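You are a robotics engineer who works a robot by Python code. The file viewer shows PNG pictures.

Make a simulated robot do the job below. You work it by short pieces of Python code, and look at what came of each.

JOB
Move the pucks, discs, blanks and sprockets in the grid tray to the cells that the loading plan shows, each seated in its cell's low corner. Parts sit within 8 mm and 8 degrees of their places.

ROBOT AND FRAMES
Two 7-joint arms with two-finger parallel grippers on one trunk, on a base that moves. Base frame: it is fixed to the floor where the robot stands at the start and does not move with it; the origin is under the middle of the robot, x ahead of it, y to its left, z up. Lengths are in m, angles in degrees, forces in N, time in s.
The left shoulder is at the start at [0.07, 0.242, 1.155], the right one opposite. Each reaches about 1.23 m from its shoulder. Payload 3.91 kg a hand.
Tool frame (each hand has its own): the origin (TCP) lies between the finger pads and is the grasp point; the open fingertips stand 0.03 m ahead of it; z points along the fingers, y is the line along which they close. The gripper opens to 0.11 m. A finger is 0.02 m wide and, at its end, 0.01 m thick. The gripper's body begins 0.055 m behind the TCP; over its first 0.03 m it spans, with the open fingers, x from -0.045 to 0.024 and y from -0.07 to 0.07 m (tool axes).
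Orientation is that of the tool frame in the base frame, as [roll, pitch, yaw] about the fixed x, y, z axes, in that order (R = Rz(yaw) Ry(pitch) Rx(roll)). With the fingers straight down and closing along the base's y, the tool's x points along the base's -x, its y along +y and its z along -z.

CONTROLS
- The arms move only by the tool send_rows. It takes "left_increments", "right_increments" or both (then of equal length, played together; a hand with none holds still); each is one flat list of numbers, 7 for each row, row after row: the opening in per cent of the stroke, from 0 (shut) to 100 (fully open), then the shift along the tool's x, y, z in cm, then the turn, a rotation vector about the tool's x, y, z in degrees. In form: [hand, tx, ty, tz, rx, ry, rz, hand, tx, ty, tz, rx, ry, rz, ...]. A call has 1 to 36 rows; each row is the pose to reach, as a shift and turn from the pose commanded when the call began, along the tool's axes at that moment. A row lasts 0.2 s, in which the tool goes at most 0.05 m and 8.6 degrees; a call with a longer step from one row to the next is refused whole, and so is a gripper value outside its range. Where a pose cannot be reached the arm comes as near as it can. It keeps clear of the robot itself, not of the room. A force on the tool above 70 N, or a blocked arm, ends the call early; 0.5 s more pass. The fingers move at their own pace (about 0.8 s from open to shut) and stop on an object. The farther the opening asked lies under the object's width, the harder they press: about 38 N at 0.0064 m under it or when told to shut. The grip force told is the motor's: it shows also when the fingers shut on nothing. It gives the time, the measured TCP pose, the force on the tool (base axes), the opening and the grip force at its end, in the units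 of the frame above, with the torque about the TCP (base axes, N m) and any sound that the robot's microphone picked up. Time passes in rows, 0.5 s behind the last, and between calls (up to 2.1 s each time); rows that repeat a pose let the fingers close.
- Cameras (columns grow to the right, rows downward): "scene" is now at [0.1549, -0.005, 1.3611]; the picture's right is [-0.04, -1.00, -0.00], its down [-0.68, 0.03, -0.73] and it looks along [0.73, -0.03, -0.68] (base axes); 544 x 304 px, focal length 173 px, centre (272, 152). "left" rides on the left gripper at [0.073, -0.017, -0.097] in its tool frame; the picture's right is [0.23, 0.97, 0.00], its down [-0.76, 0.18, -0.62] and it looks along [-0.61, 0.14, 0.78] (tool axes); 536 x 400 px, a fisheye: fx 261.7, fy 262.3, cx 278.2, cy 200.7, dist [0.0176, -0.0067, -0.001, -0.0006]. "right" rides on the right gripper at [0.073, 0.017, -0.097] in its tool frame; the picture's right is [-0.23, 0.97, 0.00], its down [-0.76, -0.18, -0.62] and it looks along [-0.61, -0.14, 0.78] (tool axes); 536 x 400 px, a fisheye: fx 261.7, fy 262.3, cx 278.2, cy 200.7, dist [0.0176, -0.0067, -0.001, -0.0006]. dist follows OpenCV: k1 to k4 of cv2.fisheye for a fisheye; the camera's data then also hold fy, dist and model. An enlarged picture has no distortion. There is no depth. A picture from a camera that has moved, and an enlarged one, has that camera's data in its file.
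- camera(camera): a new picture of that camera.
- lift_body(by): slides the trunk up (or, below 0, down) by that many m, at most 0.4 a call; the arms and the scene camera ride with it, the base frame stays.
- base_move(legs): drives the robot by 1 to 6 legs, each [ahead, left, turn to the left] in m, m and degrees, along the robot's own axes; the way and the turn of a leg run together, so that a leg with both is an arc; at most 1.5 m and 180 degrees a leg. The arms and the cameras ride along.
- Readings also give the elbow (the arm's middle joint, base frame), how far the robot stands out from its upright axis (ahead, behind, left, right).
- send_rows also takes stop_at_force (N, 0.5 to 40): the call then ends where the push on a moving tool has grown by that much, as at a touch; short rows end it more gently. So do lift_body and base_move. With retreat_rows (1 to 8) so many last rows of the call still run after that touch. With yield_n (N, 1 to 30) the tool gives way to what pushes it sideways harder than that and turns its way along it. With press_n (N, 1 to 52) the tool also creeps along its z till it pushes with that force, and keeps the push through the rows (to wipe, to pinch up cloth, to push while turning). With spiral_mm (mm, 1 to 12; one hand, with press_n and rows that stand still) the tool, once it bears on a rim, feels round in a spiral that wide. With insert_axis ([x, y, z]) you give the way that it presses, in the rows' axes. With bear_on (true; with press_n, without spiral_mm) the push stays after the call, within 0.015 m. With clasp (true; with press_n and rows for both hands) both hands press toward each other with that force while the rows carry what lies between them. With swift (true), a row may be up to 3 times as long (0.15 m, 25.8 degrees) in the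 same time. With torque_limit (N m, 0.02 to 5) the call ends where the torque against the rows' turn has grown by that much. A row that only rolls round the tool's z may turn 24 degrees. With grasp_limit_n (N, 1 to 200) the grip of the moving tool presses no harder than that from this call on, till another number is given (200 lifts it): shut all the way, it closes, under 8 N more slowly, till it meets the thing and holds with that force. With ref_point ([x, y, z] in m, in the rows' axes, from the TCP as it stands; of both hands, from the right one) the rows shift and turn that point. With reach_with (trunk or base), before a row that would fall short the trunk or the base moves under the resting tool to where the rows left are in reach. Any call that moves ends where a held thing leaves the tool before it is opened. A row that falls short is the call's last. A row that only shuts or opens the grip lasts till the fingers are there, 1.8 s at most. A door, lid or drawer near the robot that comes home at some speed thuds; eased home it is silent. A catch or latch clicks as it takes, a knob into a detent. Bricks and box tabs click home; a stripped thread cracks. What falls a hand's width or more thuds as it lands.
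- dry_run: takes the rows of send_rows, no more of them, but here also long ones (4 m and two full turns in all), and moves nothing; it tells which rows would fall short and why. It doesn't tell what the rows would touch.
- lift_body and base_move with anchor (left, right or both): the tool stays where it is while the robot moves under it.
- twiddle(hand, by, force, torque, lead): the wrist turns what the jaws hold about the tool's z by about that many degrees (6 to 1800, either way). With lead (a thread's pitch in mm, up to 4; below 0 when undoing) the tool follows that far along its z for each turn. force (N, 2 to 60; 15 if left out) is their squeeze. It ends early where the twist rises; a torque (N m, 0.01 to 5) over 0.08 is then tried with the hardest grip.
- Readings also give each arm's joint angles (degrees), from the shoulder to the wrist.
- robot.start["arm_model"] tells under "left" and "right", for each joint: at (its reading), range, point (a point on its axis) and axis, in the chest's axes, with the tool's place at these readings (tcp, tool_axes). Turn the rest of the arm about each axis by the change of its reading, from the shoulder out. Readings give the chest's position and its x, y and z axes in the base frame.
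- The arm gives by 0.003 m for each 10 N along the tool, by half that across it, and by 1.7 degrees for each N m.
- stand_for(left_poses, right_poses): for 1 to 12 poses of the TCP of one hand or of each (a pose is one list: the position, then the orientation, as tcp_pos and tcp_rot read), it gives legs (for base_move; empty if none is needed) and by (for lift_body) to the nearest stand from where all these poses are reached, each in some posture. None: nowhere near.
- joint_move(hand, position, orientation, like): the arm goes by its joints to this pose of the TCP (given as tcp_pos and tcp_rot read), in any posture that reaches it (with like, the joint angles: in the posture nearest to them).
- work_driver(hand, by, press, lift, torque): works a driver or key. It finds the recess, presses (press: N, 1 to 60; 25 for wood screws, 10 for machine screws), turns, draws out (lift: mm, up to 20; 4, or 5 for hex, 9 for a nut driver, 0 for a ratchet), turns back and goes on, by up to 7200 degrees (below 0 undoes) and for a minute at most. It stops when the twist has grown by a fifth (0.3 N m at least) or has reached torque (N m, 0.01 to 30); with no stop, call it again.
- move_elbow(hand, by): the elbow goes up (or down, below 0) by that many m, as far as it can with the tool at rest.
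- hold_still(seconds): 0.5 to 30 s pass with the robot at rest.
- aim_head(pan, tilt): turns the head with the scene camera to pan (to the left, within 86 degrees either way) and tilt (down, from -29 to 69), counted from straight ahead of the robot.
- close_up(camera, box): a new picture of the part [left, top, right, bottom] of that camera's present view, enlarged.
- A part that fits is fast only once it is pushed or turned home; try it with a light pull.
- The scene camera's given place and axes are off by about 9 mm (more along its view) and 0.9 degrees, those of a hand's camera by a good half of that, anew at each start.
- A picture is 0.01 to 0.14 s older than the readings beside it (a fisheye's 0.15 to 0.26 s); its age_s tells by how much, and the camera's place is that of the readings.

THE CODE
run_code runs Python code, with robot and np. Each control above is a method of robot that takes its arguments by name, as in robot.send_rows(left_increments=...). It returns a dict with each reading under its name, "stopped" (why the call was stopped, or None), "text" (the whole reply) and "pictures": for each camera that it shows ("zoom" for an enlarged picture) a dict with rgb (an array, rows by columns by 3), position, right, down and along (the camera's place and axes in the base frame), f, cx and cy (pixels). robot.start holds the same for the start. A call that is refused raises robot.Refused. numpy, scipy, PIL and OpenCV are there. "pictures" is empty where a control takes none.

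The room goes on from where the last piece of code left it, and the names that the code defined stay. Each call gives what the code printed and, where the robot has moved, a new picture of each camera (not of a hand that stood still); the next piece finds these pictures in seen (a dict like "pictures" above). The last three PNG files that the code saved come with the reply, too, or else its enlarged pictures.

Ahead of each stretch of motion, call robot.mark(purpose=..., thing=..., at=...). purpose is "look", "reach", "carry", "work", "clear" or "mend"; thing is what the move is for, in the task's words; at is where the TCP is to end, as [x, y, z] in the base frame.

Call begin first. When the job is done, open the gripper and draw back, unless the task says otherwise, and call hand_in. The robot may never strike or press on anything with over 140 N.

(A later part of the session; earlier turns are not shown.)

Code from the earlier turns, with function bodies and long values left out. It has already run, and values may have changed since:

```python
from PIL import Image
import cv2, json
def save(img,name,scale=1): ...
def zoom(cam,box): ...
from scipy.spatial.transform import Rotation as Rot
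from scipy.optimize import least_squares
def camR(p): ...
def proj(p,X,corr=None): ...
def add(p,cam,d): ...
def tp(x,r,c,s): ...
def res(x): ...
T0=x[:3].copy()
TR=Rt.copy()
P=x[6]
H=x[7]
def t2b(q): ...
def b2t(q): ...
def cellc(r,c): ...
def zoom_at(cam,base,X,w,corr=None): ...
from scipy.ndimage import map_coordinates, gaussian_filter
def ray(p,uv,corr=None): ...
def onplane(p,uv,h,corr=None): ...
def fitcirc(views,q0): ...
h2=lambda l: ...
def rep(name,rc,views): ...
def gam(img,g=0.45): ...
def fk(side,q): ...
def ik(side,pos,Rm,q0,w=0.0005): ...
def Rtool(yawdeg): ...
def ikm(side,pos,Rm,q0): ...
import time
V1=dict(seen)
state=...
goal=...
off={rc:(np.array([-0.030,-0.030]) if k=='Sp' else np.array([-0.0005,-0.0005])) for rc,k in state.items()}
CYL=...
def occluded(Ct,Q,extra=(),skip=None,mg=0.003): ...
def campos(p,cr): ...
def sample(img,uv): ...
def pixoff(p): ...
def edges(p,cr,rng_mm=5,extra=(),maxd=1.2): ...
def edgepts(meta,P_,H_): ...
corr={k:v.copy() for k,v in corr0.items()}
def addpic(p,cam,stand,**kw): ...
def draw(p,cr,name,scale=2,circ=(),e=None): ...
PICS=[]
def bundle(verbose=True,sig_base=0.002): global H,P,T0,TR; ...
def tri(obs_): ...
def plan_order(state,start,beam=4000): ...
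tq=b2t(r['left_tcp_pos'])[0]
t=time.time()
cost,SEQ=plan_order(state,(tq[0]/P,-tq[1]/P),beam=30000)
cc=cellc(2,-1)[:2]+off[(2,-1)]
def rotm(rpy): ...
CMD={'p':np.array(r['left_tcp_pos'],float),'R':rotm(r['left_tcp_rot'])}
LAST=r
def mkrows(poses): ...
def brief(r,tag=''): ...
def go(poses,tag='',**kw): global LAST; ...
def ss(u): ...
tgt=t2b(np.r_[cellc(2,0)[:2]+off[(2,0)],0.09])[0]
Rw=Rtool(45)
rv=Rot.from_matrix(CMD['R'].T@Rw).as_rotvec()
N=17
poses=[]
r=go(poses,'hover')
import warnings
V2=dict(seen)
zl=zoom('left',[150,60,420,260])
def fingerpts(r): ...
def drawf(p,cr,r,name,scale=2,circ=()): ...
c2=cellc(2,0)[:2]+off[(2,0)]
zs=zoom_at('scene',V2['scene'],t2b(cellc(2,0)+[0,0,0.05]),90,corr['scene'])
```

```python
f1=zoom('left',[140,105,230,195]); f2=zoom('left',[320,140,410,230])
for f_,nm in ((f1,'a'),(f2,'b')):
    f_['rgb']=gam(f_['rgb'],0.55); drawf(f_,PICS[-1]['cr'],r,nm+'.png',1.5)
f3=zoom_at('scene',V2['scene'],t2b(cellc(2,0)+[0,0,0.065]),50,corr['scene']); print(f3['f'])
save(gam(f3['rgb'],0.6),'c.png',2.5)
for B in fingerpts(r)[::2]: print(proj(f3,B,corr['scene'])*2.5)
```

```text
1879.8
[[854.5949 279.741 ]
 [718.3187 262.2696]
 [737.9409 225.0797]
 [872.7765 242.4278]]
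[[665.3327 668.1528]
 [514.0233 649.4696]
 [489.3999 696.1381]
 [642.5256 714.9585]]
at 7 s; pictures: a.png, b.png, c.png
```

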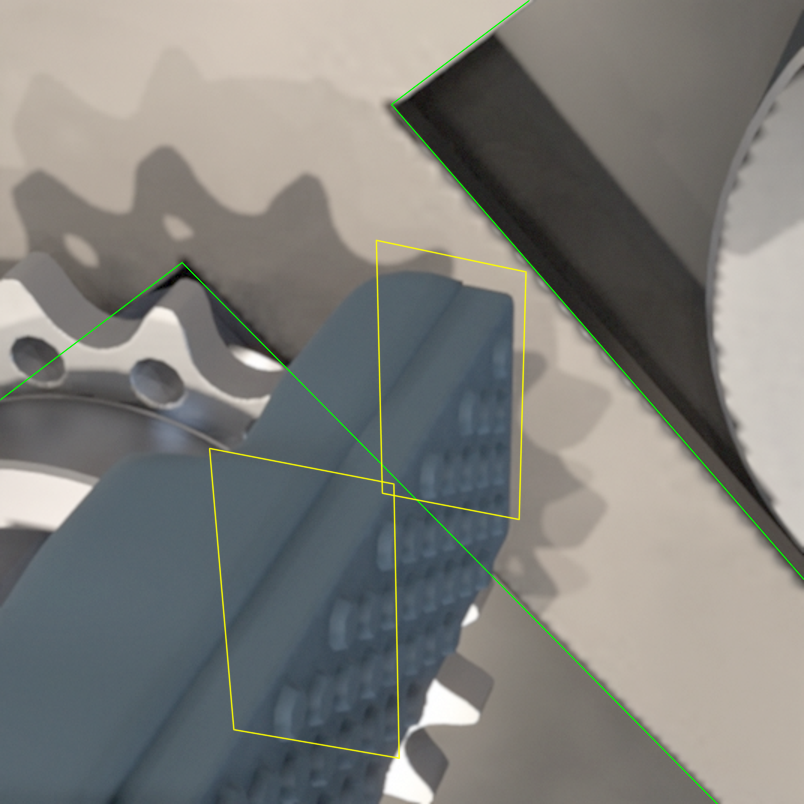

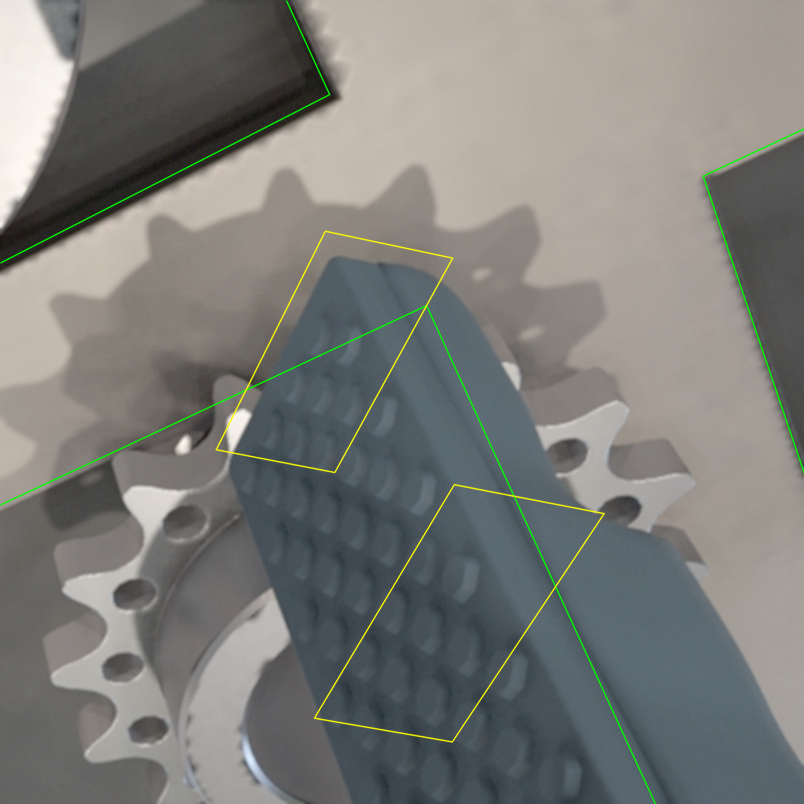

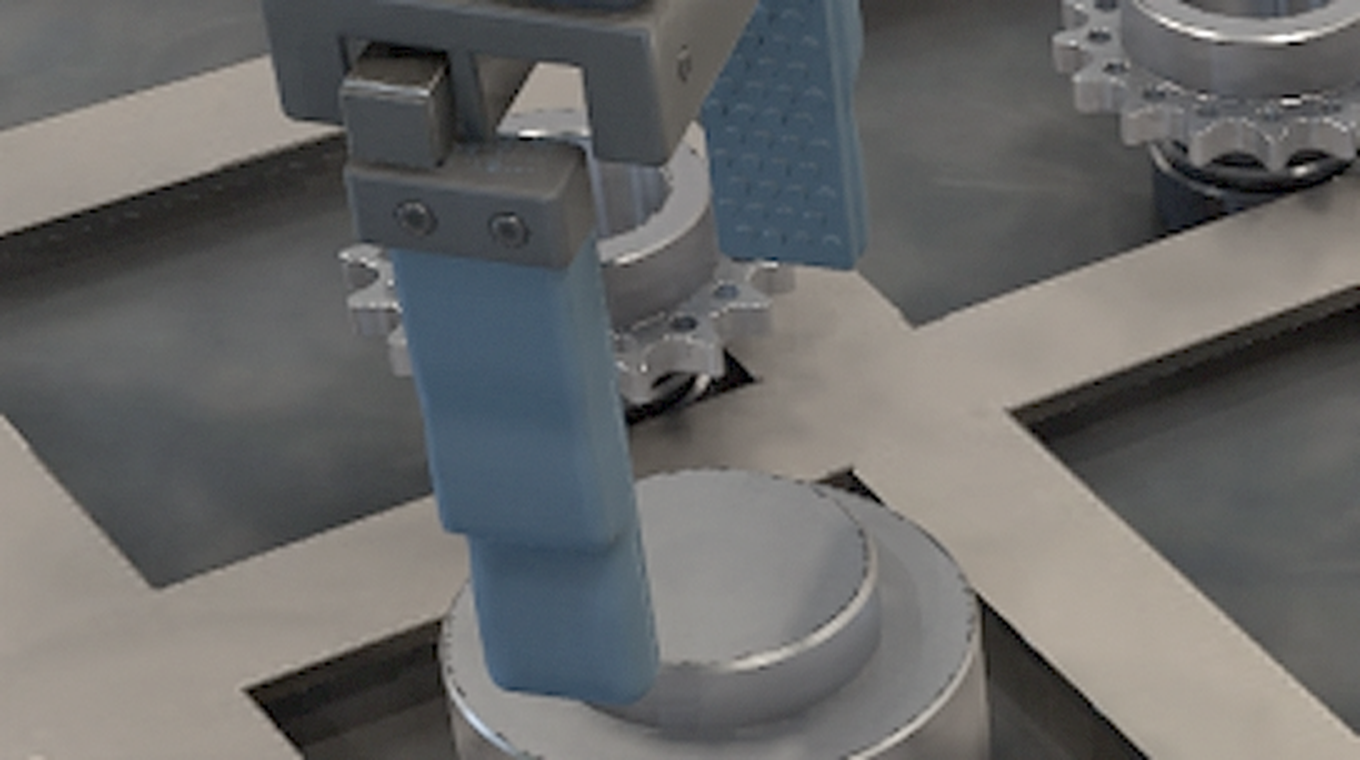

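```python
PTS=[]
def addtips(p,cam,r,lst,scale):
    Rm=rotm(r['left_tcp_rot']); pp=np.array(r['left_tcp_pos']); o=r['left_opening']/2
    for (sx,sy),uv in lst: PTS.append((p,cam,pp+Rm@np.array([sx*0.0095,sy*o,0.03]),np.array(uv)/scale))
addtips(f1,'left',r,[((1,-1),(514,295)),((-1,-1),(508,530))],1.5)
addtips(f2,'left',r,[((1,1),(333,255)),((-1,1),(229,468))],1.5)
addtips(f3,'scene',r,[((1,-1),(853,270)),((-1,-1),(722,258))],2.5)
print(addpic(zoom('scene',[95,95,290,205]),'scene',1,rng_mm=4))
def bundle(verbose=True,sig_base=0.002):
    global T0,TR,P,H
    cams=['scene','left','right']; keys=[]
    for d in PICS:
        k=(d['cam'],tuple(np.round(d['p']['position'],4)))
        if k not in keys: keys.append(k)
        d['k']=keys.index(k)
    nk=len(keys)
    def r(v,split=False):
        Rm=Rot.from_rotvec(v[3:6]).as_matrix(); o=[]
        for d in PICS:
            e=d['e']
            if len(e)==0: o.append(np.zeros(0)); continue
            ci=cams.index(d['cam']); Q,_=edgepts(e,v[6],v[7]+(v[29] if ci==0 else 0)); B=v[:3]+Q@Rm.T
            if d['stand']==0: B=B@Rot.from_rotvec([0,0,v[28]]).as_matrix().T+[v[26],v[27],0]
            u=proj(d['p'],B,v[8+6*ci:14+6*ci]+v[30+6*d['k']:36+6*d['k']])
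            o.append(((u-e[:,5:7])*e[:,7:9]).sum(1))
        tp_=[]
        for p,cam,X,uv in PTS:
            ci=cams.index(cam); cr=v[8+6*ci:14+6*ci]
            if cam=='scene':
                k=keys.index((cam,tuple(np.round(p['position'],4)))); cr=cr+v[30+6*k:36+6*k]
            tp_.append((proj(p,X,cr)[0]-uv)/p['f']*np.linalg.norm(X-p['position'])/(0.0003 if cam=='left' else 0.0008))
        if split: return o,np.array(tp_)
        o=np.concatenate(o)/0.5; o=np.sign(o)*np.sqrt(2*np.log1p(o**2/2))*0.6
        pri=[v[8:11]/0.007,v[11:14]/0.01,v[14:17]/0.004,v[17:20]/0.006,v[20:23]/0.004,v[23:26]/0.006,v[26:29]/sig_base,v[29:30]/0.0005]
        pp=v[30:].reshape(-1,6)/np.array([0.0005]*3+[0.0015]*3)
        return np.concatenate([o]+pri+[pp.ravel()]+tp_)
    v0=np.r_[T0,Rot.from_matrix(TR).as_rotvec(),P,H,corr['scene'],corr['left'],corr['right'],0,0,0,0,np.zeros(6*nk)]
    f=least_squares(r,v0,x_scale=0.001,max_nfev=20); v=f.x
    T0=v[:3].copy(); TR=Rot.from_rotvec(v[3:6]).as_matrix(); P=v[6]; H=v[7]
    for i,cn in enumerate(cams): corr[cn]=v[8+6*i:14+6*i].copy()
    for d in PICS: d['cr']=corr[d['cam']]+v[30+6*d['k']:36+6*d['k']]
    if verbose:
        print('T0',T0,'rv',v[3:6],'tilt %.2f'%np.degrees(np.arccos(TR[2,2])),'P %.5f H %.5f'%(P,H),'base',v[26:30])
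        for cn in cams: print(cn,corr[cn])
        o,tp_=r(v,True); print('med px',[round(float(np.median(np.abs(a))),2) if len(a) else None for a in o],'tips',np.round(tp_.ravel(),1))
        sd=np.sqrt(np.diag(np.linalg.inv(f.jac.T@f.jac))); print('sd',sd[:8],'left',sd[14:20])
        print('pose adj',np.round(v[30:].reshape(-1,6)[-4:]*1000,1))
    return v
v=bundle(); brief(r)
for _ in range(3):
    rr=robot.camera(camera='left'); print(rr['pictures']['left']['position'], rr.get('left_tcp_pos'))
```

```text
372
T0 [ 0.4733 -0.0326  0.9027] rv [ 0.089  -0.0843  0.0685] tilt 7.02 P 0.12778 H 0.04945 base [-0.0003  0.0016 -0.0005  0.0002]
scene [-0.0064 -0.0031 -0.0063 -0.0074 -0.0131 -0.014 ]
left [-0.001  -0.0025  0.0052 -0.006   0.0068  0.0052]
right [ 0.0119  0.0023  0.0051 -0.0028 -0.0068  0.0023]
med px [0.14, 0.15, 0.15, 0.34, 0.18, 0.28, 0.33, 0.39, 0.33, 0.25, 0.1, 0.09, 0.1, 0.1, 0.16, 0.15, 0.15, 0.1] tips [ 0.4 -0.3  0.5  0.3 -0.1  0.3 -0.6 -0.8 -0.2 -0.4 -0.1 -1.3]
sd [0.0007 0.0007 0.0008 0.0012 0.0014 0.0022 0.0003 0.0001] left [0.0003 0.0003 0.0004 0.0016 0.0018 0.0018]
pose adj [[-0.2  0.1 -0.3 -0.3 -0.1  0.3]
 [ 0.1  0.1 -0.  -0.3  0.3  0.8]
 [-0.1  0.1 -0.   0.1  0.3 -0.3]
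 [-0.1 -0.   0.   0.  -0.2 -0. ]]
 t=7.2 stop=None tcp(tray mm)=[252.2  -0.4  87.5] err=[-0.8  0.2 -1.6] dR=[-0.  -0.1  0.2] F=[ 0.4 -1.4 -0. ] T=[0.01, 0.0, 0.01] open=93.0 grip=0 elbow=[0.77 0.46 1.19] q=[ 95.  50. -90. 115. -89.  98. -28.]
[ 0.6736 -0.0988  1.101 ] None
[ 0.6736 -0.0988  1.101 ] None
[ 0.6736 -0.0988  1.101 ] None
at 7 s; pictures: 038_zoom.png
```

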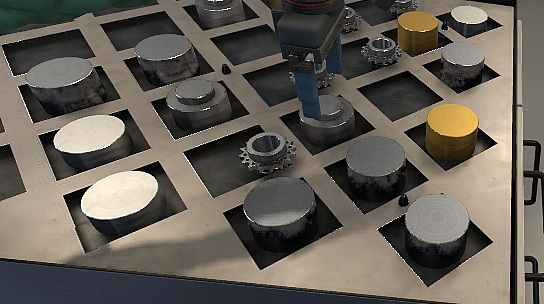

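```python
def sync(r):
    CMD['p']=np.array(r['left_tcp_pos'],float); CMD['R']=rotm(r['left_tcp_rot'])
def timeparam(pts,vlim,acc=0.55,dt=0.2):
    pts=np.array(pts); ds=np.linalg.norm(np.diff(pts,axis=0),axis=1); keep=np.r_[True,ds>1e-7]; pts=pts[keep]; vlim=np.array(vlim,float)[keep]
    ds=np.linalg.norm(np.diff(pts,axis=0),axis=1); v=vlim.copy(); v[0]=0.005; v[-1]=0.005
    for i in range(1,len(v)): v[i]=min(v[i],np.sqrt(v[i-1]**2+2*acc*ds[i-1]))
    for i in range(len(v)-2,-1,-1): v[i]=min(v[i],np.sqrt(v[i+1]**2+2*acc*0.6*ds[i]))
    t=np.r_[0,np.cumsum(2*ds/(v[:-1]+v[1:]))]; n=int(np.ceil(t[-1]/dt)); ts=np.arange(1,n+1)/n*t[-1]
    return np.stack([np.interp(ts,t,pts[:,k]) for k in range(3)],1)
def seg(a,b,n=30): return np.array(a)+np.linspace(0,1,n)[:,None]*(np.array(b)-np.array(a))
def arch(A,B,top,rv=0.03,rl=0.05):
    A=np.array(A);B=np.array(B); d=B[:2]-A[:2]; D=np.linalg.norm(d); e=d/D; rl=min(rl,D/2); a=np.linspace(0,np.pi/2,30)
    ra=min(rv,top-A[2]); rb=min(rv,top-B[2])
    c1=np.c_[A[:2]+np.outer(rl*(1-np.cos(a)),e),top-ra+ra*np.sin(a)]
    c2=np.c_[B[:2]-np.outer(rl*(1-np.sin(a)),e),top-rb+rb*np.cos(a)]
    return np.vstack([seg(A,c1[0]),c1,seg(c1[-1],c2[0],60),c2,seg(c2[-1],B)])
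sync(r)
GZ={'G':0.036,'Y':0.036,'St':0.035,'W':0.033,'Sp':0.0525}
A=b2t(CMD['p'])[0]; Bq=np.r_[cellc(2,0)[:2]+off[(2,0)],GZ['St']]
pth=seg(A,Bq,60); qs=timeparam(pth,np.where(pth[:,2]-Bq[2]<0.015,0.05,0.12))
poses=[(84,t2b(q)[0],Rtool(45)) for q in qs]; poses.append((0,poses[-1][1],Rtool(45))); print(len(poses))
robot.mark(purpose='reach',thing='stepped blank',at=[float(v) for v in poses[-1][1]])
r=go(poses,'grip')
```

```text
6
grip t=9.3 stop=None tcp(tray mm)=[255.6   0.6  37.3] err=[0.6 1.1 2.3] dR=[-0.3 -0.2 -0.4] F=[ 0.3 -4.4 -0.2] T=[0.04, 0.29, 0.08] open=74.9 grip=38 elbow=[0.77 0.47 1.17] q=[ 91.  51. -92. 115. -94.  95. -29.]
at 9 s; pictures: scene, left
```

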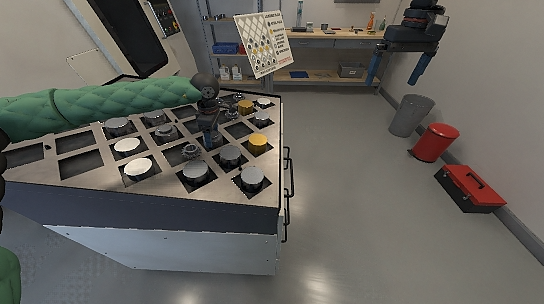

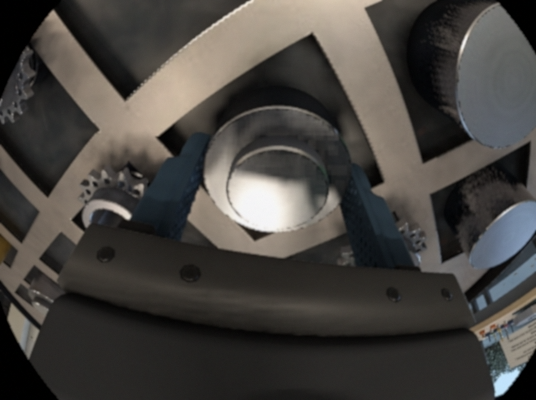

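```python
V3=dict(seen); rg=r
# the earlier tracked command was the truer one: undo the re-sync offset
CMD['p']=CMD['p']+TR@np.array([0.0006,0.0002,0.0016])
print(addpic(V3['left'],'left',1,maxd=0.3,rng_mm=4)); v=bundle()
FOOT={'G':0.0375,'Y':0.0375,'St':0.0375,'W':0.0375,'Sp':0.0195}
def seat(k): return -(H-FOOT[k])*np.ones(2)
def clearance(qs,A,k,src,sag=0.006,gz=None,opens=None):
    # least gap of the held part and of the fingers to the other parts, along the lagged path
    pts=np.vstack([A,qs]); tt=np.arange(len(pts))*0.2; tf=np.arange(0,tt[-1]+0.6,0.02)
    X=np.stack([np.interp(tf,tt,pts[:,j]) for j in range(3)],1); Y=X.copy()
    for i in range(1,len(Y)): Y[i]=Y[i-1]+(X[i]-Y[i-1])*0.02/0.14
    lat=np.array([1,-1])/np.sqrt(2); best=(9,None)
    op=np.interp(tf-0.2,tt[1:],opens) if opens is not None else np.full(len(tf),0.075 if k!='Sp' else 0.046)
    for y,o in zip(np.vstack([X,Y]),np.r_[op,op]):
        bodies=[(y[:2]+s*lat*(o/2+0.005),0.0112,y[2]-0.03-sag,y[2]) for s in (-1,1)]+[(y[:2]+s*lat*(o/2+0.008),0.015,y[2]-0.005-sag,y[2]+0.05) for s in (-1,1)]
        if k: bodies+=[(y[:2],rad,z0+y[2]-gz-sag,z1+y[2]-gz) for rad,z0,z1 in CYL[k]]
        for rc,kk in state.items():
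            if rc==src: continue
            c=cellc(*rc)[:2]+off[rc]
            if np.linalg.norm(c-y[:2])>0.16: continue
            for rad,z0,z1 in CYL[kk]:
                for bc,br,b0,b1 in bodies:
                    dl=np.linalg.norm(bc-c)-rad-br; dz=max(b0-z1,z0-b1); g=np.hypot(max(dl,0),max(dz,0)) if max(dl,dz)>0 else max(dl,dz)
                    if g<best[0]: best=(g,rc)
    return round(best[0]*1000,1),best[1]
s,d=SEQ[0]; k=state[s]
A=b2t(CMD['p'])[0]; gz=b2t(rg['left_tcp_pos'])[0][2]; print(A,gz)
E=np.r_[cellc(*d)[:2]+seat(k)+0.006,gz+0.009]
pth=arch(A,E,gz+0.055,rv=0.025); L=np.r_[0,np.cumsum(np.linalg.norm(np.diff(pth,axis=0),axis=1))]
qs=timeparam(pth,np.where(L[-1]-L<0.02,0.05,np.where(L<0.012,0.07,0.2)))
print(len(qs),clearance(qs,A,k,s,gz=gz))
poses=[(0,t2b(q)[0],Rtool(45)) for q in qs]
robot.mark(purpose='carry',thing='stepped blank',at=[float(v) for v in t2b(np.r_[cellc(*d)[:2]+seat(k),gz])[0]])
r=go(poses,'carry')
```

```text
70
T0 [ 0.4732 -0.0323  0.9027] rv [ 0.0893 -0.0841  0.0681] tilt 7.02 P 0.12782 H 0.04949 base [-0.0004  0.0015 -0.0005  0.0002]
scene [-0.0066 -0.0031 -0.0066 -0.0078 -0.013  -0.0137]
left [-0.001  -0.0024  0.0051 -0.0056  0.0068  0.0054]
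right [ 0.0118  0.0021  0.0049 -0.0025 -0.0068  0.0027]
med px [0.14, 0.14, 0.15, 0.34, 0.18, 0.28, 0.34, 0.4, 0.32, 0.25, 0.1, 0.09, 0.1, 0.1, 0.17, 0.16, 0.15, 0.1, 0.17] tips [ 0.5 -0.3  0.6  0.4 -0.2  0.3 -0.7 -0.8 -0.1 -0.5  0.1 -1.5]
sd [0.0006 0.0007 0.0007 0.0012 0.0012 0.0022 0.0003 0.0001] left [0.0003 0.0003 0.0004 0.0015 0.0018 0.0017]
pose adj [[ 0.1  0.1 -0.  -0.3  0.3  0.8]
 [-0.   0.1  0.2 -0.2  0.4  0. ]
 [-0.1 -0.   0.  -0.  -0.2 -0. ]
 [-0.1 -0.1 -0.4  0.6  0.  -0.8]]
[ 0.2557 -0.0005  0.0367] 0.03735192500733162
9 (np.float64(15.6), (3, 0))
carry t=11.8 stop=None tcp(tray mm)=[ 249.  -134.5   46.7] err=[-0.7 -0.7  0.4] dR=[-0.1 -0.1 -0.4] F=[ -0.8  -1.2 -13.6] T=[-0.02, 0.03, -0.02] open=74.9 grip=38 elbow=[0.77 0.33 1.16] q=[ 92.  37. -92. 102. -93.  95. -28.]
at 12 s; pictures: scene, left
```

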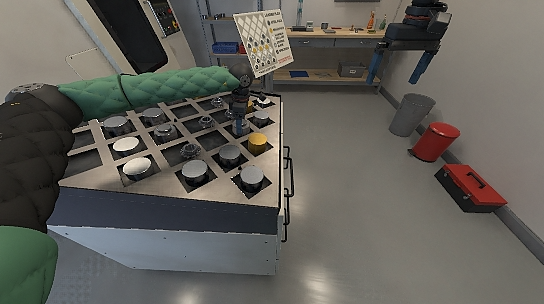

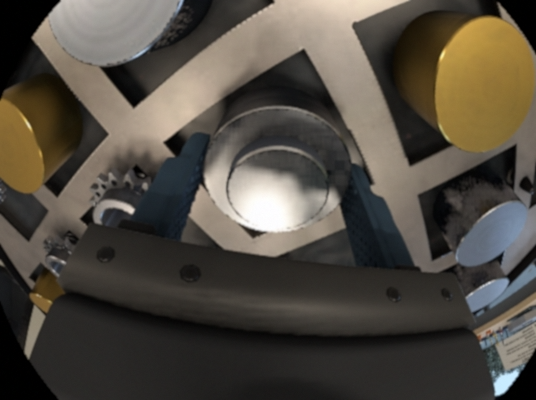

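```python
V4=dict(seen); r4=r
held=lambda r,k,gz:[(b2t(r['left_tcp_pos'])[0][:2],k,b2t(r['left_tcp_pos'])[0][2]-gz)]
del state[s]
print(addpic(V4['left'],'left',1,maxd=0.3,rng_mm=4,extra=held(r,k,gz))); v=bundle()
A=b2t(CMD['p'])[0]; S_=cellc(*d)[:2]+seat(k); print('seat',S_,A)
qs=[np.r_[S_+0.005,gz+0.0055],np.r_[S_+0.003,gz+0.0025],np.r_[S_+0.001,gz+0.0015],np.r_[S_-0.001,gz+0.0015],np.r_[S_-0.0025,gz+0.0015],np.r_[S_-0.004,gz+0.0015]]
r=go([(0,t2b(q)[0],Rtool(45)) for q in qs],'seat',stop_at_force=7); print(r['text'][:400])
```

```text
66
T0 [ 0.4729 -0.0323  0.9019] rv [ 0.0903 -0.0843  0.0686] tilt 7.07 P 0.12807 H 0.04961 base [-0.0003  0.0012 -0.0005  0.0002]
scene [-0.0056 -0.0027 -0.0073 -0.008  -0.0139 -0.0133]
left [-0.0011 -0.0024  0.005  -0.0058  0.0075  0.0055]
right [ 0.0106  0.0021  0.0053 -0.0024 -0.006   0.0028]
med px [0.14, 0.15, 0.15, 0.35, 0.18, 0.3, 0.35, 0.39, 0.32, 0.25, 0.09, 0.09, 0.1, 0.1, 0.17, 0.17, 0.15, 0.1, 0.17, 0.21] tips [ 0.6 -0.3  0.7  0.3 -0.3  0.2 -0.8 -1.  -0.1 -1.1  0.1 -2. ]
sd [0.0006 0.0006 0.0006 0.0011 0.0011 0.0021 0.0002 0.0001] left [0.0003 0.0002 0.0004 0.0014 0.0017 0.0016]
pose adj [[-0.1 -0.2  0.4 -0.2  0.2 -0.2]
 [-0.1 -0.1  0.  -0.2 -0.2 -0.1]
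 [-0.1 -0.4 -0.   0.8 -0.  -0.9]
 [ 0.1  0.9 -0.9 -0.5  0.1  0.2]]
seat [ 0.244  -0.1402] [ 0.25   -0.1338  0.0472]
seat t=13.5 stop=stopped in row 6 (left hand): the force on the tool changed by as much as was asked; the commanded pose now lies on the row's line, as far along as the tool got tcp(tray mm)=[ 244.7 -139.1   38. ] err=[-5.3 -5.3 -9.2] dR=[ 0.2 -0.4 -0.4] F=[  2.8   0.1 -14.7] T=[0.04, -0.08, -0.03] open=74.9 grip=38 elbow=[0.78 0.32 1.16] q=[ 91.  36. -92. 101. -94.  94. -28.]
time_s: 13.5
left_tcp_pos: [0.7231, -0.1582, 0.9488]
left_tcp_rot: [-179.8, 7.5, -130.7]
left_wrist_force: [4.0, 1.6, -14.3]
left_ft_torque: [0.04, -0.08, -0.03]
left_opening: 0.0749
left_grip_force: 38.3
left_joint angles: [90.9, 35.9, -92.2, 101.4, -93.7, 94.5, -27.6]
left_elbow: [0.7754, 0.3241, 1.1599]
right_tcp_pos: [0.3194, -0.4181, 1.2127]
right_tcp_rot: [179.9, -0.1, 142.3]
right_wrist_for
at 14 s; pictures: scene, left
```

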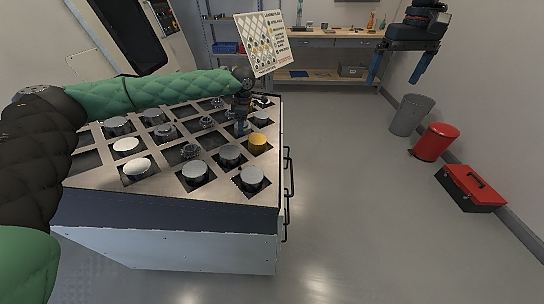

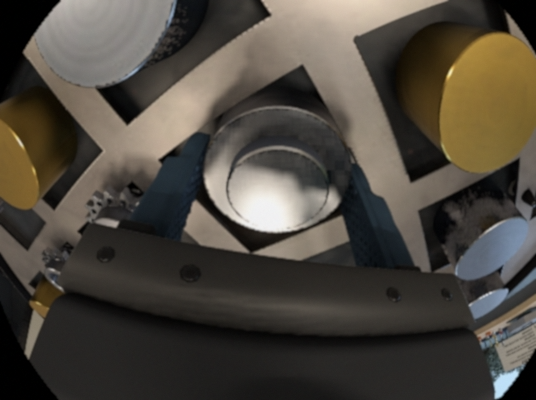

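```python
V5=dict(seen); r5=r
CMD['p']=np.array(r['left_tcp_pos'],float); CMD['R']=Rtool(45)
A=b2t(CMD['p'])[0]
q=A+[0,0,-0.0012]
robot.mark(purpose='clear',thing='stepped blank',at=[float(v) for v in t2b(q)[0]])
r=go([(0,t2b(q)[0],Rtool(45)),(84,t2b(q)[0],Rtool(45))],'release')
state[d]=k; off[d]=seat(k); 
zl=zoom('left',[170,40,390,260]); zl['rgb']=gam(zl['rgb'],0.6); c2=cellc(*d)[:2]+off[d]
drawf(zl,corr['left'],r,'a.png',2,circ=[(*c2,0.034,0.0235),(*c2,0.022,0.0375),(*c2,0.0,0.0375)])
```

```text
release t=14.6 stop=None tcp(tray mm)=[ 243.8 -141.2   38.4] err=[-0.9 -2.1  1.6] dR=[ 0.1  0.2 -0.4] F=[-0.4  0.6 -1.7] T=[-0.06, 0.0, -0.01] open=92.9 grip=0 elbow=[0.78 0.32 1.16] q=[ 91.  36. -92. 101. -94.  94. -28.]
at 15 s; pictures: scene, left, a.png
```

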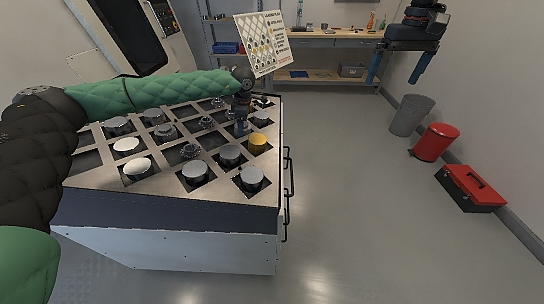

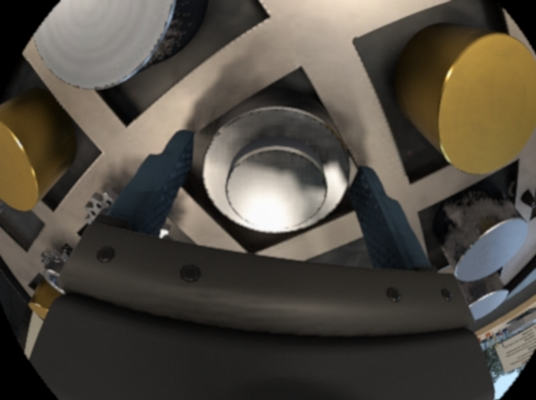

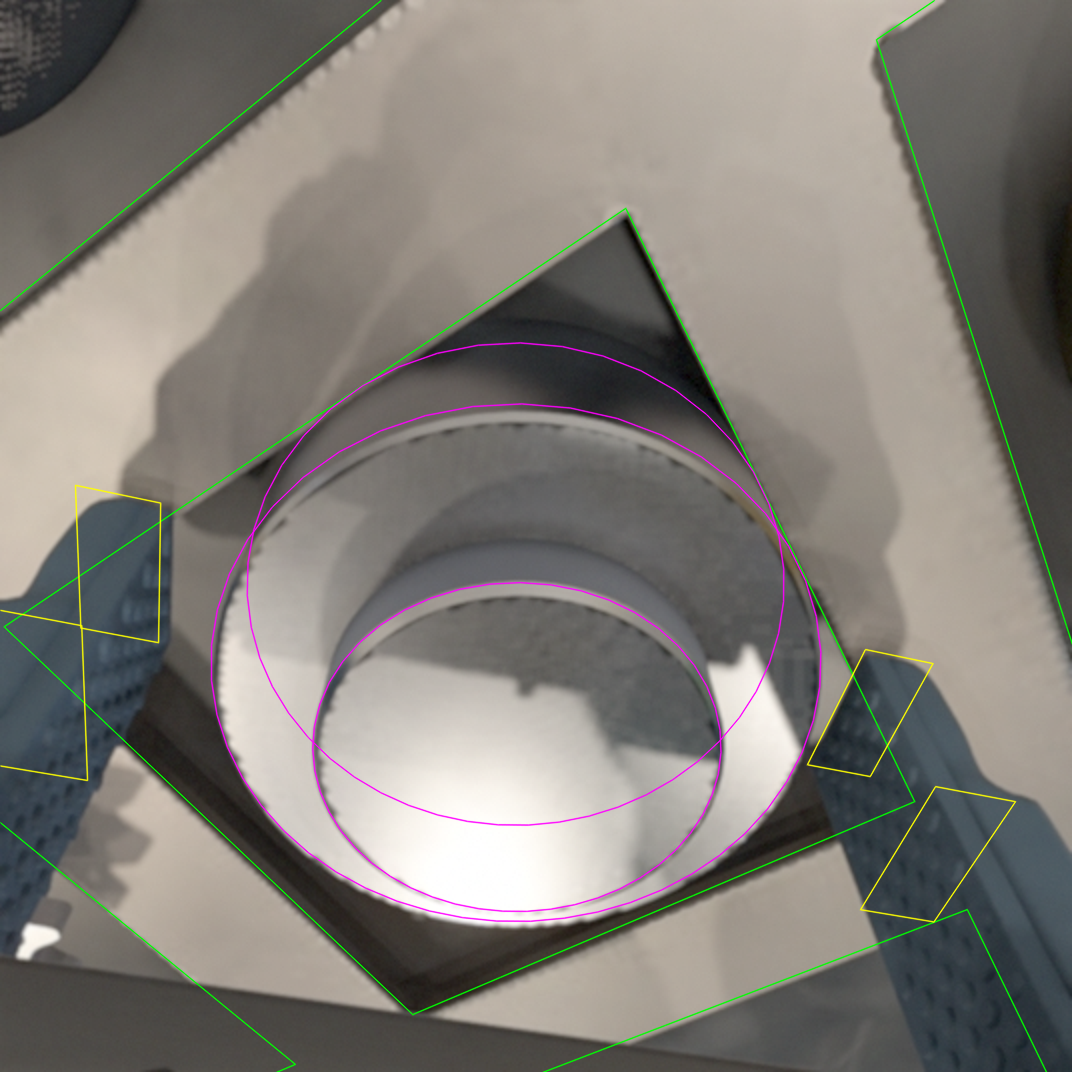

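```python
print(r['pictures'].keys())
def locate(p,cam='left',r=None,extra=(),maxd=0.32):
    base=corr[cam]; cr=base.copy(); sg=np.array([0.001]*3+[0.003]*3)
    for rng in (4,2):
        e=edges(p,cr,rng_mm=rng,extra=extra,maxd=maxd); Q,_=edgepts(e,P,H); B=t2b(Q)
        def f_(a):
            o=((proj(p,B,base+a)-e[:,5:7])*e[:,7:9]).sum(1)/0.4
            return np.r_[np.sign(o)*np.sqrt(2*np.log1p(o**2/2))*0.7,a/sg]
        cr=base+least_squares(f_,cr-base,x_scale=0.001).x
    tcp=None
    if r is not None:
        R0_=camR(p); Cc=p['position']+R0_@base[:3]; Rc=R0_@Rot.from_rotvec(base[3:]).as_matrix()
        Ct=p['position']+R0_@cr[:3]; Rt_=R0_@Rot.from_rotvec(cr[3:]).as_matrix()
        tcp=b2t(Ct+Rt_@Rc.T@(np.array(r['left_tcp_pos'])-Cc))[0]
    return cr,tcp,len(e)
TOP={'G':(0.0372,0.0335),'Y':(0.0372,0.0335),'W':(0.0372,0.0135),'St':(0.0235,0.0335),'Sp':(0.0228,0.0325)}
def findpart(views,k,c0,dz=0,freeh=False,rng=(5,2),skip=None):
    rad,h=TOP[k]; q=np.array([c0[0],c0[1],h+dz,rad]); a=np.linspace(0,2*np.pi,60,endpoint=False); U=np.c_[np.cos(a),np.sin(a)]
    for rg_ in rng:
        obs_=[]
        for p,cr in views:
            img=p['rgb'].astype(float); Hh,W=img.shape[:2]; ss_=np.arange(-rg_-1,rg_+1.01,0.125)/1000
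            X=np.concatenate([q[:2]+U[:,None,:]*(q[3]+ss_)[None,:,None],np.full((60,len(ss_),1),q[2])],2)
            uv=proj(p,t2b(X.reshape(-1,3)),cr).reshape(60,-1,2)
            ok=(uv.min((1,2))>2)&(uv[...,0].max(1)<W-2)&(uv[...,1].max(1)<Hh-2)&~occluded(b2t(campos(p,cr))[0],X[:,len(ss_)//2]+[0,0,0.002],skip=skip)
            pr=np.sqrt(sample(img,uv-pixoff(p))+5); g=np.linalg.norm(gaussian_filter(pr,(0,3,0),order=(0,1,0),mode='nearest'),axis=2)
            i=8+g[:,8:-8].argmax(1); ok&=(i>8)&(i<len(ss_)-9)&(g[np.arange(60),i]>0.03)
            if ok.sum()>5: obs_.append((p,cr,uv[np.arange(60),i][ok]))
        if not obs_: return None
        def f_(w):
            o=[]
            for p,cr,pts in obs_:
                X=onplane(p,pts,w[2],cr); o+=list((np.hypot(X[:,0]-w[0],X[:,1]-w[1])-w[3])/0.0005)
            o=np.array(o); return np.r_[np.sign(o)*np.sqrt(2*np.log1p(o**2/2)),(w[2]-h-dz)/(0.002 if freeh else 0.00003),(w[3]-rad)/0.0003]
        f=least_squares(f_,q,x_scale=0.001); q=f.x
    return q,int((np.abs(f.fun[:-2])<1.3).sum())
for nm,V,rr in (('hover',V2,None),('grip',V3,rg),('carry',V4,r4),('seat',V5,r5),('rel',seen,r)):
    if rr is None: continue
    cr,tcp,ne=locate(V['left'],r=rr); print(nm,ne,np.round(tcp*1000,1),np.round(b2t(rr['left_tcp_pos'])[0]*1000,1))
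print('cmd',b2t(CMD['p'])[0]*1000)
print(findpart([(seen['left'],cr)],'St',cellc(*d)[:2]+off[d],skip=d),cellc(*d)[:2]+off[d])
old=[(dd['p'],dd['cr']) for dd in PICS if dd['stand']==1 and (dd['p']['f']>400 or dd['cam']=='left')][:6]
for rc,kk in state.items():
    if rc==d: continue
    vs=[]
    for p,cr in old:
        u=proj(p,t2b(cellc(*rc)),cr)[0]
        if p.get('model')=='fisheye' and not (20<u[0]<516 and 10<u[1]<215): continue
        vs.append((p,cr))
    q,n_=findpart(vs,kk,cellc(*rc)[:2]+off[rc],freeh=True,skip=rc); print(rc,kk,np.round((q[:2]-cellc(*rc)[:2])*1000,1),np.round(q[2:]*1000,1),n_,len(vs))
```

```text
dict_keys([])
grip 74 [256.   -0.1  37.8] [256.1   0.4  38.1]
carry 69 [ 248.9 -134.1   49.2] [ 249.3 -134.5   47.6]
seat 69 [ 244.  -138.7   38.7] [ 244.7 -139.1   38. ]
rel 68 [ 242.8 -141.6   38.7] [ 243.8 -141.2   38.4]
cmd [ 244.699  -139.0705   36.8271]
(array([ 0.2447, -0.1385,  0.0335,  0.0244]), 34) [ 0.244  -0.1402]
(0, 0) G [-0.4 -0.6] [33.7 37.1] 89 4
(1, -1) G [-0.5 -1. ] [33.5 37.2] 159 5
(1, 0) G [-1.1 -0.7] [34.4 37.4] 106 5
(2, 2) G [-0.2 -0.8] [34.1 37.9] 92 5
(4, -2) G [-4.6 -2.1] [36.  37.7] 81 4
(4, -1) G [-3.  -1.7] [34.8 37.8] 122 5
(1, 1) Y [ 0.  -0.5] [34.3 37.2] 135 4
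(3, 2) Y [-0.5 -0.2] [34.9 37.6] 111 5
(5, 1) Y [-5.6  1.1] [36.9 37.8] 85 4
(2, -2) W [0.7 0.1] [14.2 37.3] 106 4
(3, -2) W [ 1.1 -0.2] [14.  37.6] 121 5
(3, 3) W [ 2.7 -2.1] [12.8 37.8] 100 5
(3, -1) St [ 0.5 -1.3] [32.3 23.5] 165 5
(5, 0) St [-5.7  1. ] [36.2 24.1] 104 4
(2, -1) Sp [-32.  -29.5] [34.1 23.1] 132 4
(3, 0) Sp [-28.5 -30.6] [31.3 23.3] 164 6
(3, 1) Sp [-29.5 -30.2] [32.2 23.2] 132 6
(4, 1) Sp [-29.4 -30.3] [31.9 23.1] 124 6
(4, 2) Sp [-29.3 -30.8] [31.5 22.9] 80 5
at 15 s; pictures: none, as the robot has not moved
```

```python
CMD['p']=t2b([0.2433,-0.1414,0.0383])[0]
for rc,kk in state.items():
    if rc!=d and kk=='Sp': off[rc]=np.array([-0.0297,-0.0301])
NAME={'G':'steel puck','Y':'brass puck','W':'aluminium disc','St':'stepped blank','Sp':'sprocket'}
OPEN={'G':85,'Y':85,'W':85,'St':85,'Sp':58}
GZ={'G':0.037,'Y':0.037,'St':0.036,'W':0.0332,'Sp':0.0525}
CUR={'open':84}
def plen(p): return np.r_[0,np.cumsum(np.linalg.norm(np.diff(p,axis=0),axis=1))]
def reach(i,dry=False):
    s,d=SEQ[i]; k=state[s]; A=b2t(CMD['p'])[0]; B=np.r_[cellc(*s)[:2]+off[s],GZ[k]]
    pth=arch(A,B,0.094,rv=0.028); L=plen(pth)
    qs=timeparam(pth,np.where(L[-1]-L<0.012,0.06,np.where(L[-1]-L<0.03,0.12,0.225)))
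    Lq=plen(np.vstack([A,qs]))[1:]; u=ss((Lq-0.035)/max(Lq[-1]-0.035-0.10,0.03)); op=CUR['open']+(OPEN[k]-CUR['open'])*u
    cl=clearance(qs,A,None,None,sag=0.001,opens=op/100*0.1105)
    poses=[(o,t2b(q)[0],Rtool(45)) for o,q in zip(op,qs)]; poses.append((0,poses[-1][1],Rtool(45)))
    dr=robot.dry_run(left_increments=mkrows(poses))['text']
    print('reach',i,k,s,'rows',len(poses),'gap',cl,dr[:200])
    if dry: return
    assert cl[0]>4 and 'every row' in dr
    robot.mark(purpose='reach',thing=NAME[k],at=[float(v) for v in poses[-1][1]])
    r=go(poses,'  grip'); assert not r['stopped']
    p=robot.camera(camera='left')['pictures']['left']; cr,tcp,ne=locate(p,r=r)
    rd=b2t(r['left_tcp_pos'])[0]; est=(tcp+rd)/2
    print('  pnp',ne,np.round(tcp*1000,1),'want',np.round(B*1000,1))
    CUR.update(grip=dict(p=p,r=r,cr=cr,tcp=tcp,est=est,cmd=B))
    return r
r=reach(1)
zl=zoom('left',[170,40,390,260]); zl['rgb']=gam(zl['rgb'],0.7); c2=cellc(*SEQ[1][0])[:2]+off[SEQ[1][0]]
drawf(zl,CUR['grip']['cr'],r,'a.png',1.6,circ=[(*c2,0.0135,0.0375)])
```

```text
reach 1 W (2, -2) rows 15 gap (np.float64(2.2), (2, 1)) every row is in reach
Traceback (most recent call last):
  File "code25", line 28, in <module>
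    r=reach(1)
  File "code25", line 20, in reach
    assert cl[0]>4 and 'every row' in dr
           ^^^^^^^^^^^^^^^^^^^^^^^^^^^^^
AssertionError
at 15 s; pictures: scene
```

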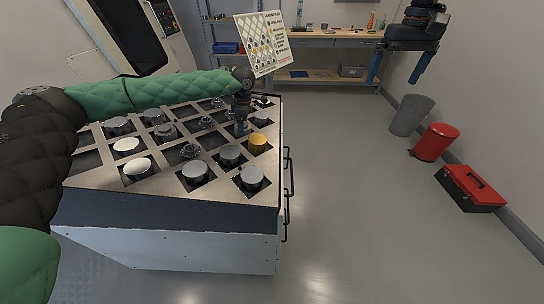

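```python
def clearance(qs,A,k,src,sag=0.002,gz=None,opens=None):
    pts=np.vstack([A,qs]); tt=np.arange(len(pts))*0.2; tf=np.arange(0,tt[-1]+0.6,0.02)
    X=np.stack([np.interp(tf,tt,pts[:,j]) for j in range(3)],1); Y=X.copy()
    for i in range(1,len(Y)): Y[i]=Y[i-1]+(X[i]-Y[i-1])*0.02/0.14
    Y=np.vstack([X,Y]); lat=np.array([1,-1])/np.sqrt(2); dn=np.array([1,1])/np.sqrt(2); best=(9,None)
    op=np.interp(tf-0.2,tt[1:],opens) if opens is not None else np.full(len(tf),0.075 if k!='Sp' else 0.046); op=np.r_[op,op]
    def gap(dl,dz): return np.where(np.maximum(dl,dz)>0,np.hypot(np.maximum(dl,0),np.maximum(dz,0)),np.maximum(dl,dz))
    for rc,kk in state.items():
        if rc==src: continue
        c=cellc(*rc)[:2]+off[rc]; D=c-Y[:,:2]; a=np.abs(D@lat); b=np.abs(D@dn)
        for rad,z0,z1 in CYL[kk]:
            gs=[]
            for th,hw,zl_ in ((0.011,0.0105,-0.03),(0.017,0.012,-0.006)):
                dl=np.hypot(np.maximum(np.maximum(op/2-a,a-op/2-th),0),np.maximum(b-hw,0))-rad
                gs.append(gap(dl,Y[:,2]+zl_-sag-z1).min())
            if k:
                for br,b0,b1 in CYL[k]: gs.append(gap(np.linalg.norm(D,axis=1)-rad-br,np.maximum(b0+Y[:,2]-gz-sag-z1,z0-(b1+Y[:,2]-gz))).min())
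            if min(gs)<best[0]: best=(min(gs),rc)
    return round(float(best[0])*1000,1),best[1]
r=reach(1)
zl=zoom('left',[170,40,390,260]); zl['rgb']=gam(zl['rgb'],0.7); c2=cellc(*SEQ[1][0])[:2]+off[SEQ[1][0]]
drawf(zl,CUR['grip']['cr'],r,'a.png',1.6,circ=[(*c2,0.0135,0.0375)])
```

```text
reach 1 W (2, -2) rows 15 gap (8.3, (2, 1)) every row is in reach
  grip t=19.5 stop=None tcp(tray mm)=[253.8 256.7  30.9] err=[-1.8  1.1 -2.3] dR=[-0.   0.3 -0.4] F=[ 0.2 -0.8 -0.7] T=[-0.02, 0.02, 0.04] open=74.4 grip=38 elbow=[0.66 0.72 1.16] q=[ 91.  81. -89. 134. -94.  96. -40.]
  pnp 62 [255.  256.2  31. ] want [255.6 255.6  33.2]
at 20 s; pictures: scene, left, a.png
```

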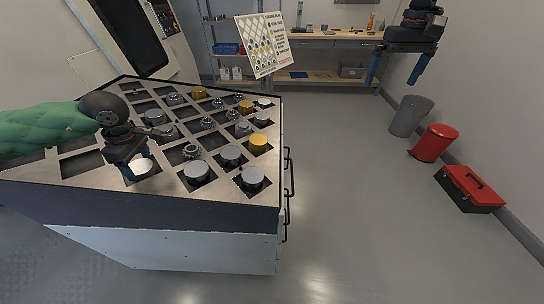

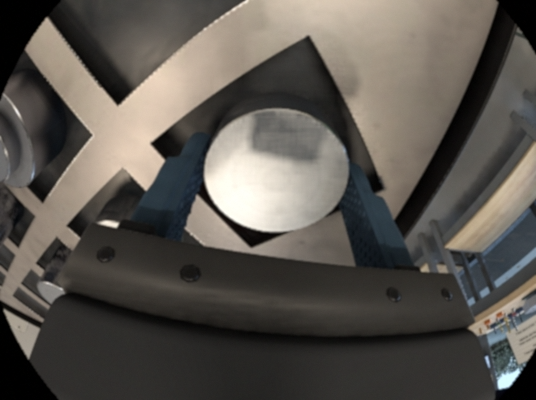

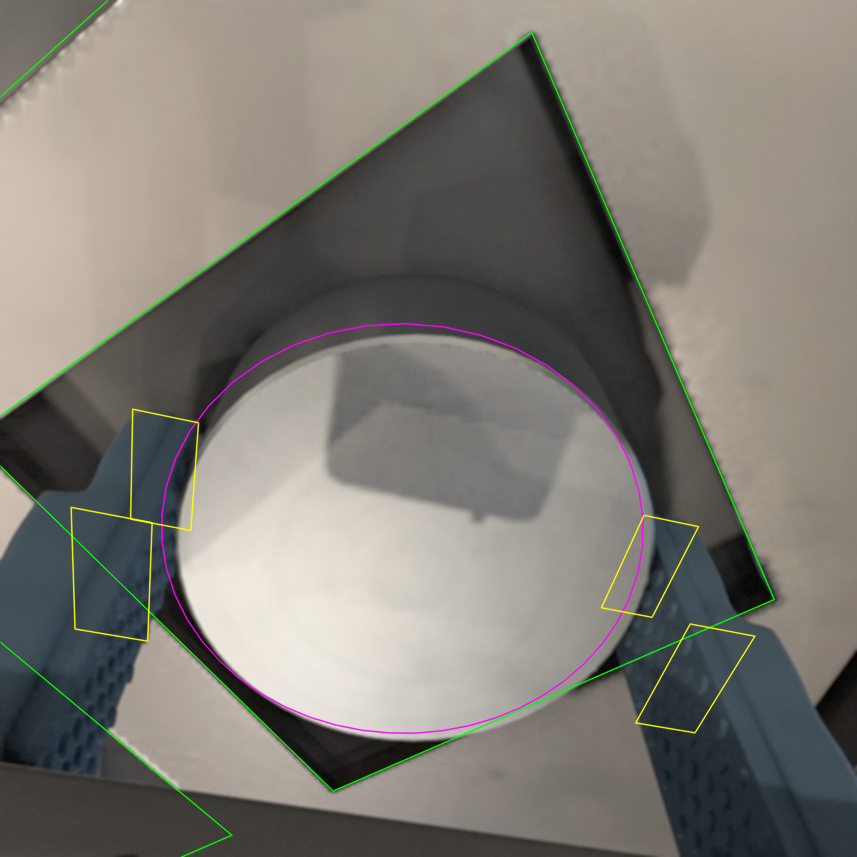

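```python
LAT=np.array([1,-1])/np.sqrt(2); UP=np.array([1,1])/np.sqrt(2)
def aftergrip(i,gain=0.6):
    s,d=SEQ[i]; k=state[s]; g=CUR['grip']
    q,n_=findpart([(g['p'],g['cr'])],k,cellc(*s)[:2]+off[s],skip=s); ih=q[:2]-g['tcp'][:2]
    err=g['est']-g['cmd']; CMD['p']=CMD['p']+TR@(err*gain)
    print('  in hand: up %.1f lat %.1f (r %.1f, n %d) cmd err %s'%(ih@UP*1000,ih@LAT*1000,q[3]*1000,n_,np.round(err*1000,1)))
    g['ih']=UP*np.clip(ih@UP,-0.003,0.003)+LAT*np.clip(ih@LAT,-0.001,0.001)*0.5; g['gz']=g['est'][2]; g['n']=n_
    return g
def carry(i,dry=False,over=0.0008,zadd=0.0):
    s,d=SEQ[i]; k=state[s]; g=CUR['grip']; gz=g['gz']; A=b2t(CMD['p'])[0]
    S_=cellc(*d)[:2]+seat(k)-g['ih']; zf=gz-0.0003+zadd
    zf=max(zf,0.032)
    E=np.r_[S_+0.0055,zf+0.016]; F=np.r_[S_-over,zf]
    t_=np.linspace(0,1,30)[:,None]; c1=np.r_[S_+0.0055,zf+0.005]; c2=np.r_[S_+0.001,zf+0.0025]
    fin=(1-t_)**3*E+3*(1-t_)**2*t_*c1+3*(1-t_)*t_**2*c2+t_**3*F
    A2=A.copy(); pre=np.zeros((0,3))
    if k=='Sp':   # ease off the walls while rising
        A2=A+np.r_[0.003,0.003,0.02]; pre=seg(A,A2,20)
    for top in (0.052,0.058,0.064,0.07,0.076):
        pth=np.vstack([pre,arch(A2,E,gz+top,rv=top-0.032 if top<0.064 else 0.032),fin]); L=plen(pth)
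        qs=timeparam(pth,np.where(L[-1]-L<0.008,0.025,np.where(L[-1]-L<0.024,0.055,np.where(L<0.01,0.07,0.21))))
        far=np.linalg.norm(qs[:,:2]-S_,axis=1)>0.0; cl=clearance(qs,A,k,s,gz=gz)
        if cl[0]>=13: break
    poses=[(0,t2b(q)[0],Rtool(45)) for q in qs]
    dr=robot.dry_run(left_increments=mkrows(poses))['text']
    print('carry',i,k,s,'->',d,'rows',len(poses),'top',top,'gap',cl,dr[:200])
    if dry: return
    assert cl[0]>6 and 'every row' in dr
    robot.mark(purpose='carry',thing=NAME[k],at=[float(v) for v in poses[-1][1]])
    r=go(poses,'  set '); assert not r['stopped']
    del state[s]; state[d]=k; off[d]=seat(k)
    p=robot.camera(camera='left')['pictures']['left']; cr,tcp,ne=locate(p,r=r)
    res_=findpart([(p,cr)],k,tcp[:2]+g['ih'],dz=tcp[2]-g['tcp'][2],skip=d)
    gapv=res_[0][:2]-cellc(*d)[:2]-seat(k)
    print('  pnp',ne,np.round(tcp*1000,1),'want',np.round(F*1000,1),'wall gaps',np.round(gapv*1000,1),'n',res_[1],'over floor %.1f'%((tcp[2]-g['tcp'][2])*1000))
    CUR.update(set=dict(p=p,r=r,cr=cr,tcp=tcp,gap=gapv,F=F,dz=tcp[2]-g['tcp'][2]))
    return r
aftergrip(1); r=carry(1)
zl=zoom('left',[170,40,390,260]); zl['rgb']=gam(zl['rgb'],0.7); c2=cellc(*SEQ[1][1])[:2]+off[SEQ[1][1]]
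drawf(zl,CUR['set']['cr'],r,'a.png',1.6,circ=[(*c2,0.0135,0.0375),(*c2,0,0.0375)])
```

```text
in hand: up 1.1 lat -0.8 (r 37.7, n 60) cmd err [-1.2  0.8 -2.3]
carry 1 W (2, -2) -> (2, 0) rows 14 top 0.07 gap (16.4, (2, -1)) every row is in reach
  set  t=22.6 stop=None tcp(tray mm)=[244.4 -12.5  33.6] err=[1.6 1.4 1.6] dR=[-0.1  0.1 -0.5] F=[ 0.9  2.  -1.7] T=[0.02, -0.1, 0.05] open=74.4 grip=38 elbow=[0.77 0.45 1.16] q=[ 91.  49. -92. 115. -94.  95. -27.]
  pnp 75 [244.8 -12.5  34.8] want [242.7 -14.   32. ] wall gaps [1.6 0.8] n 56 over floor 3.8
at 23 s; pictures: scene, left, a.png
```

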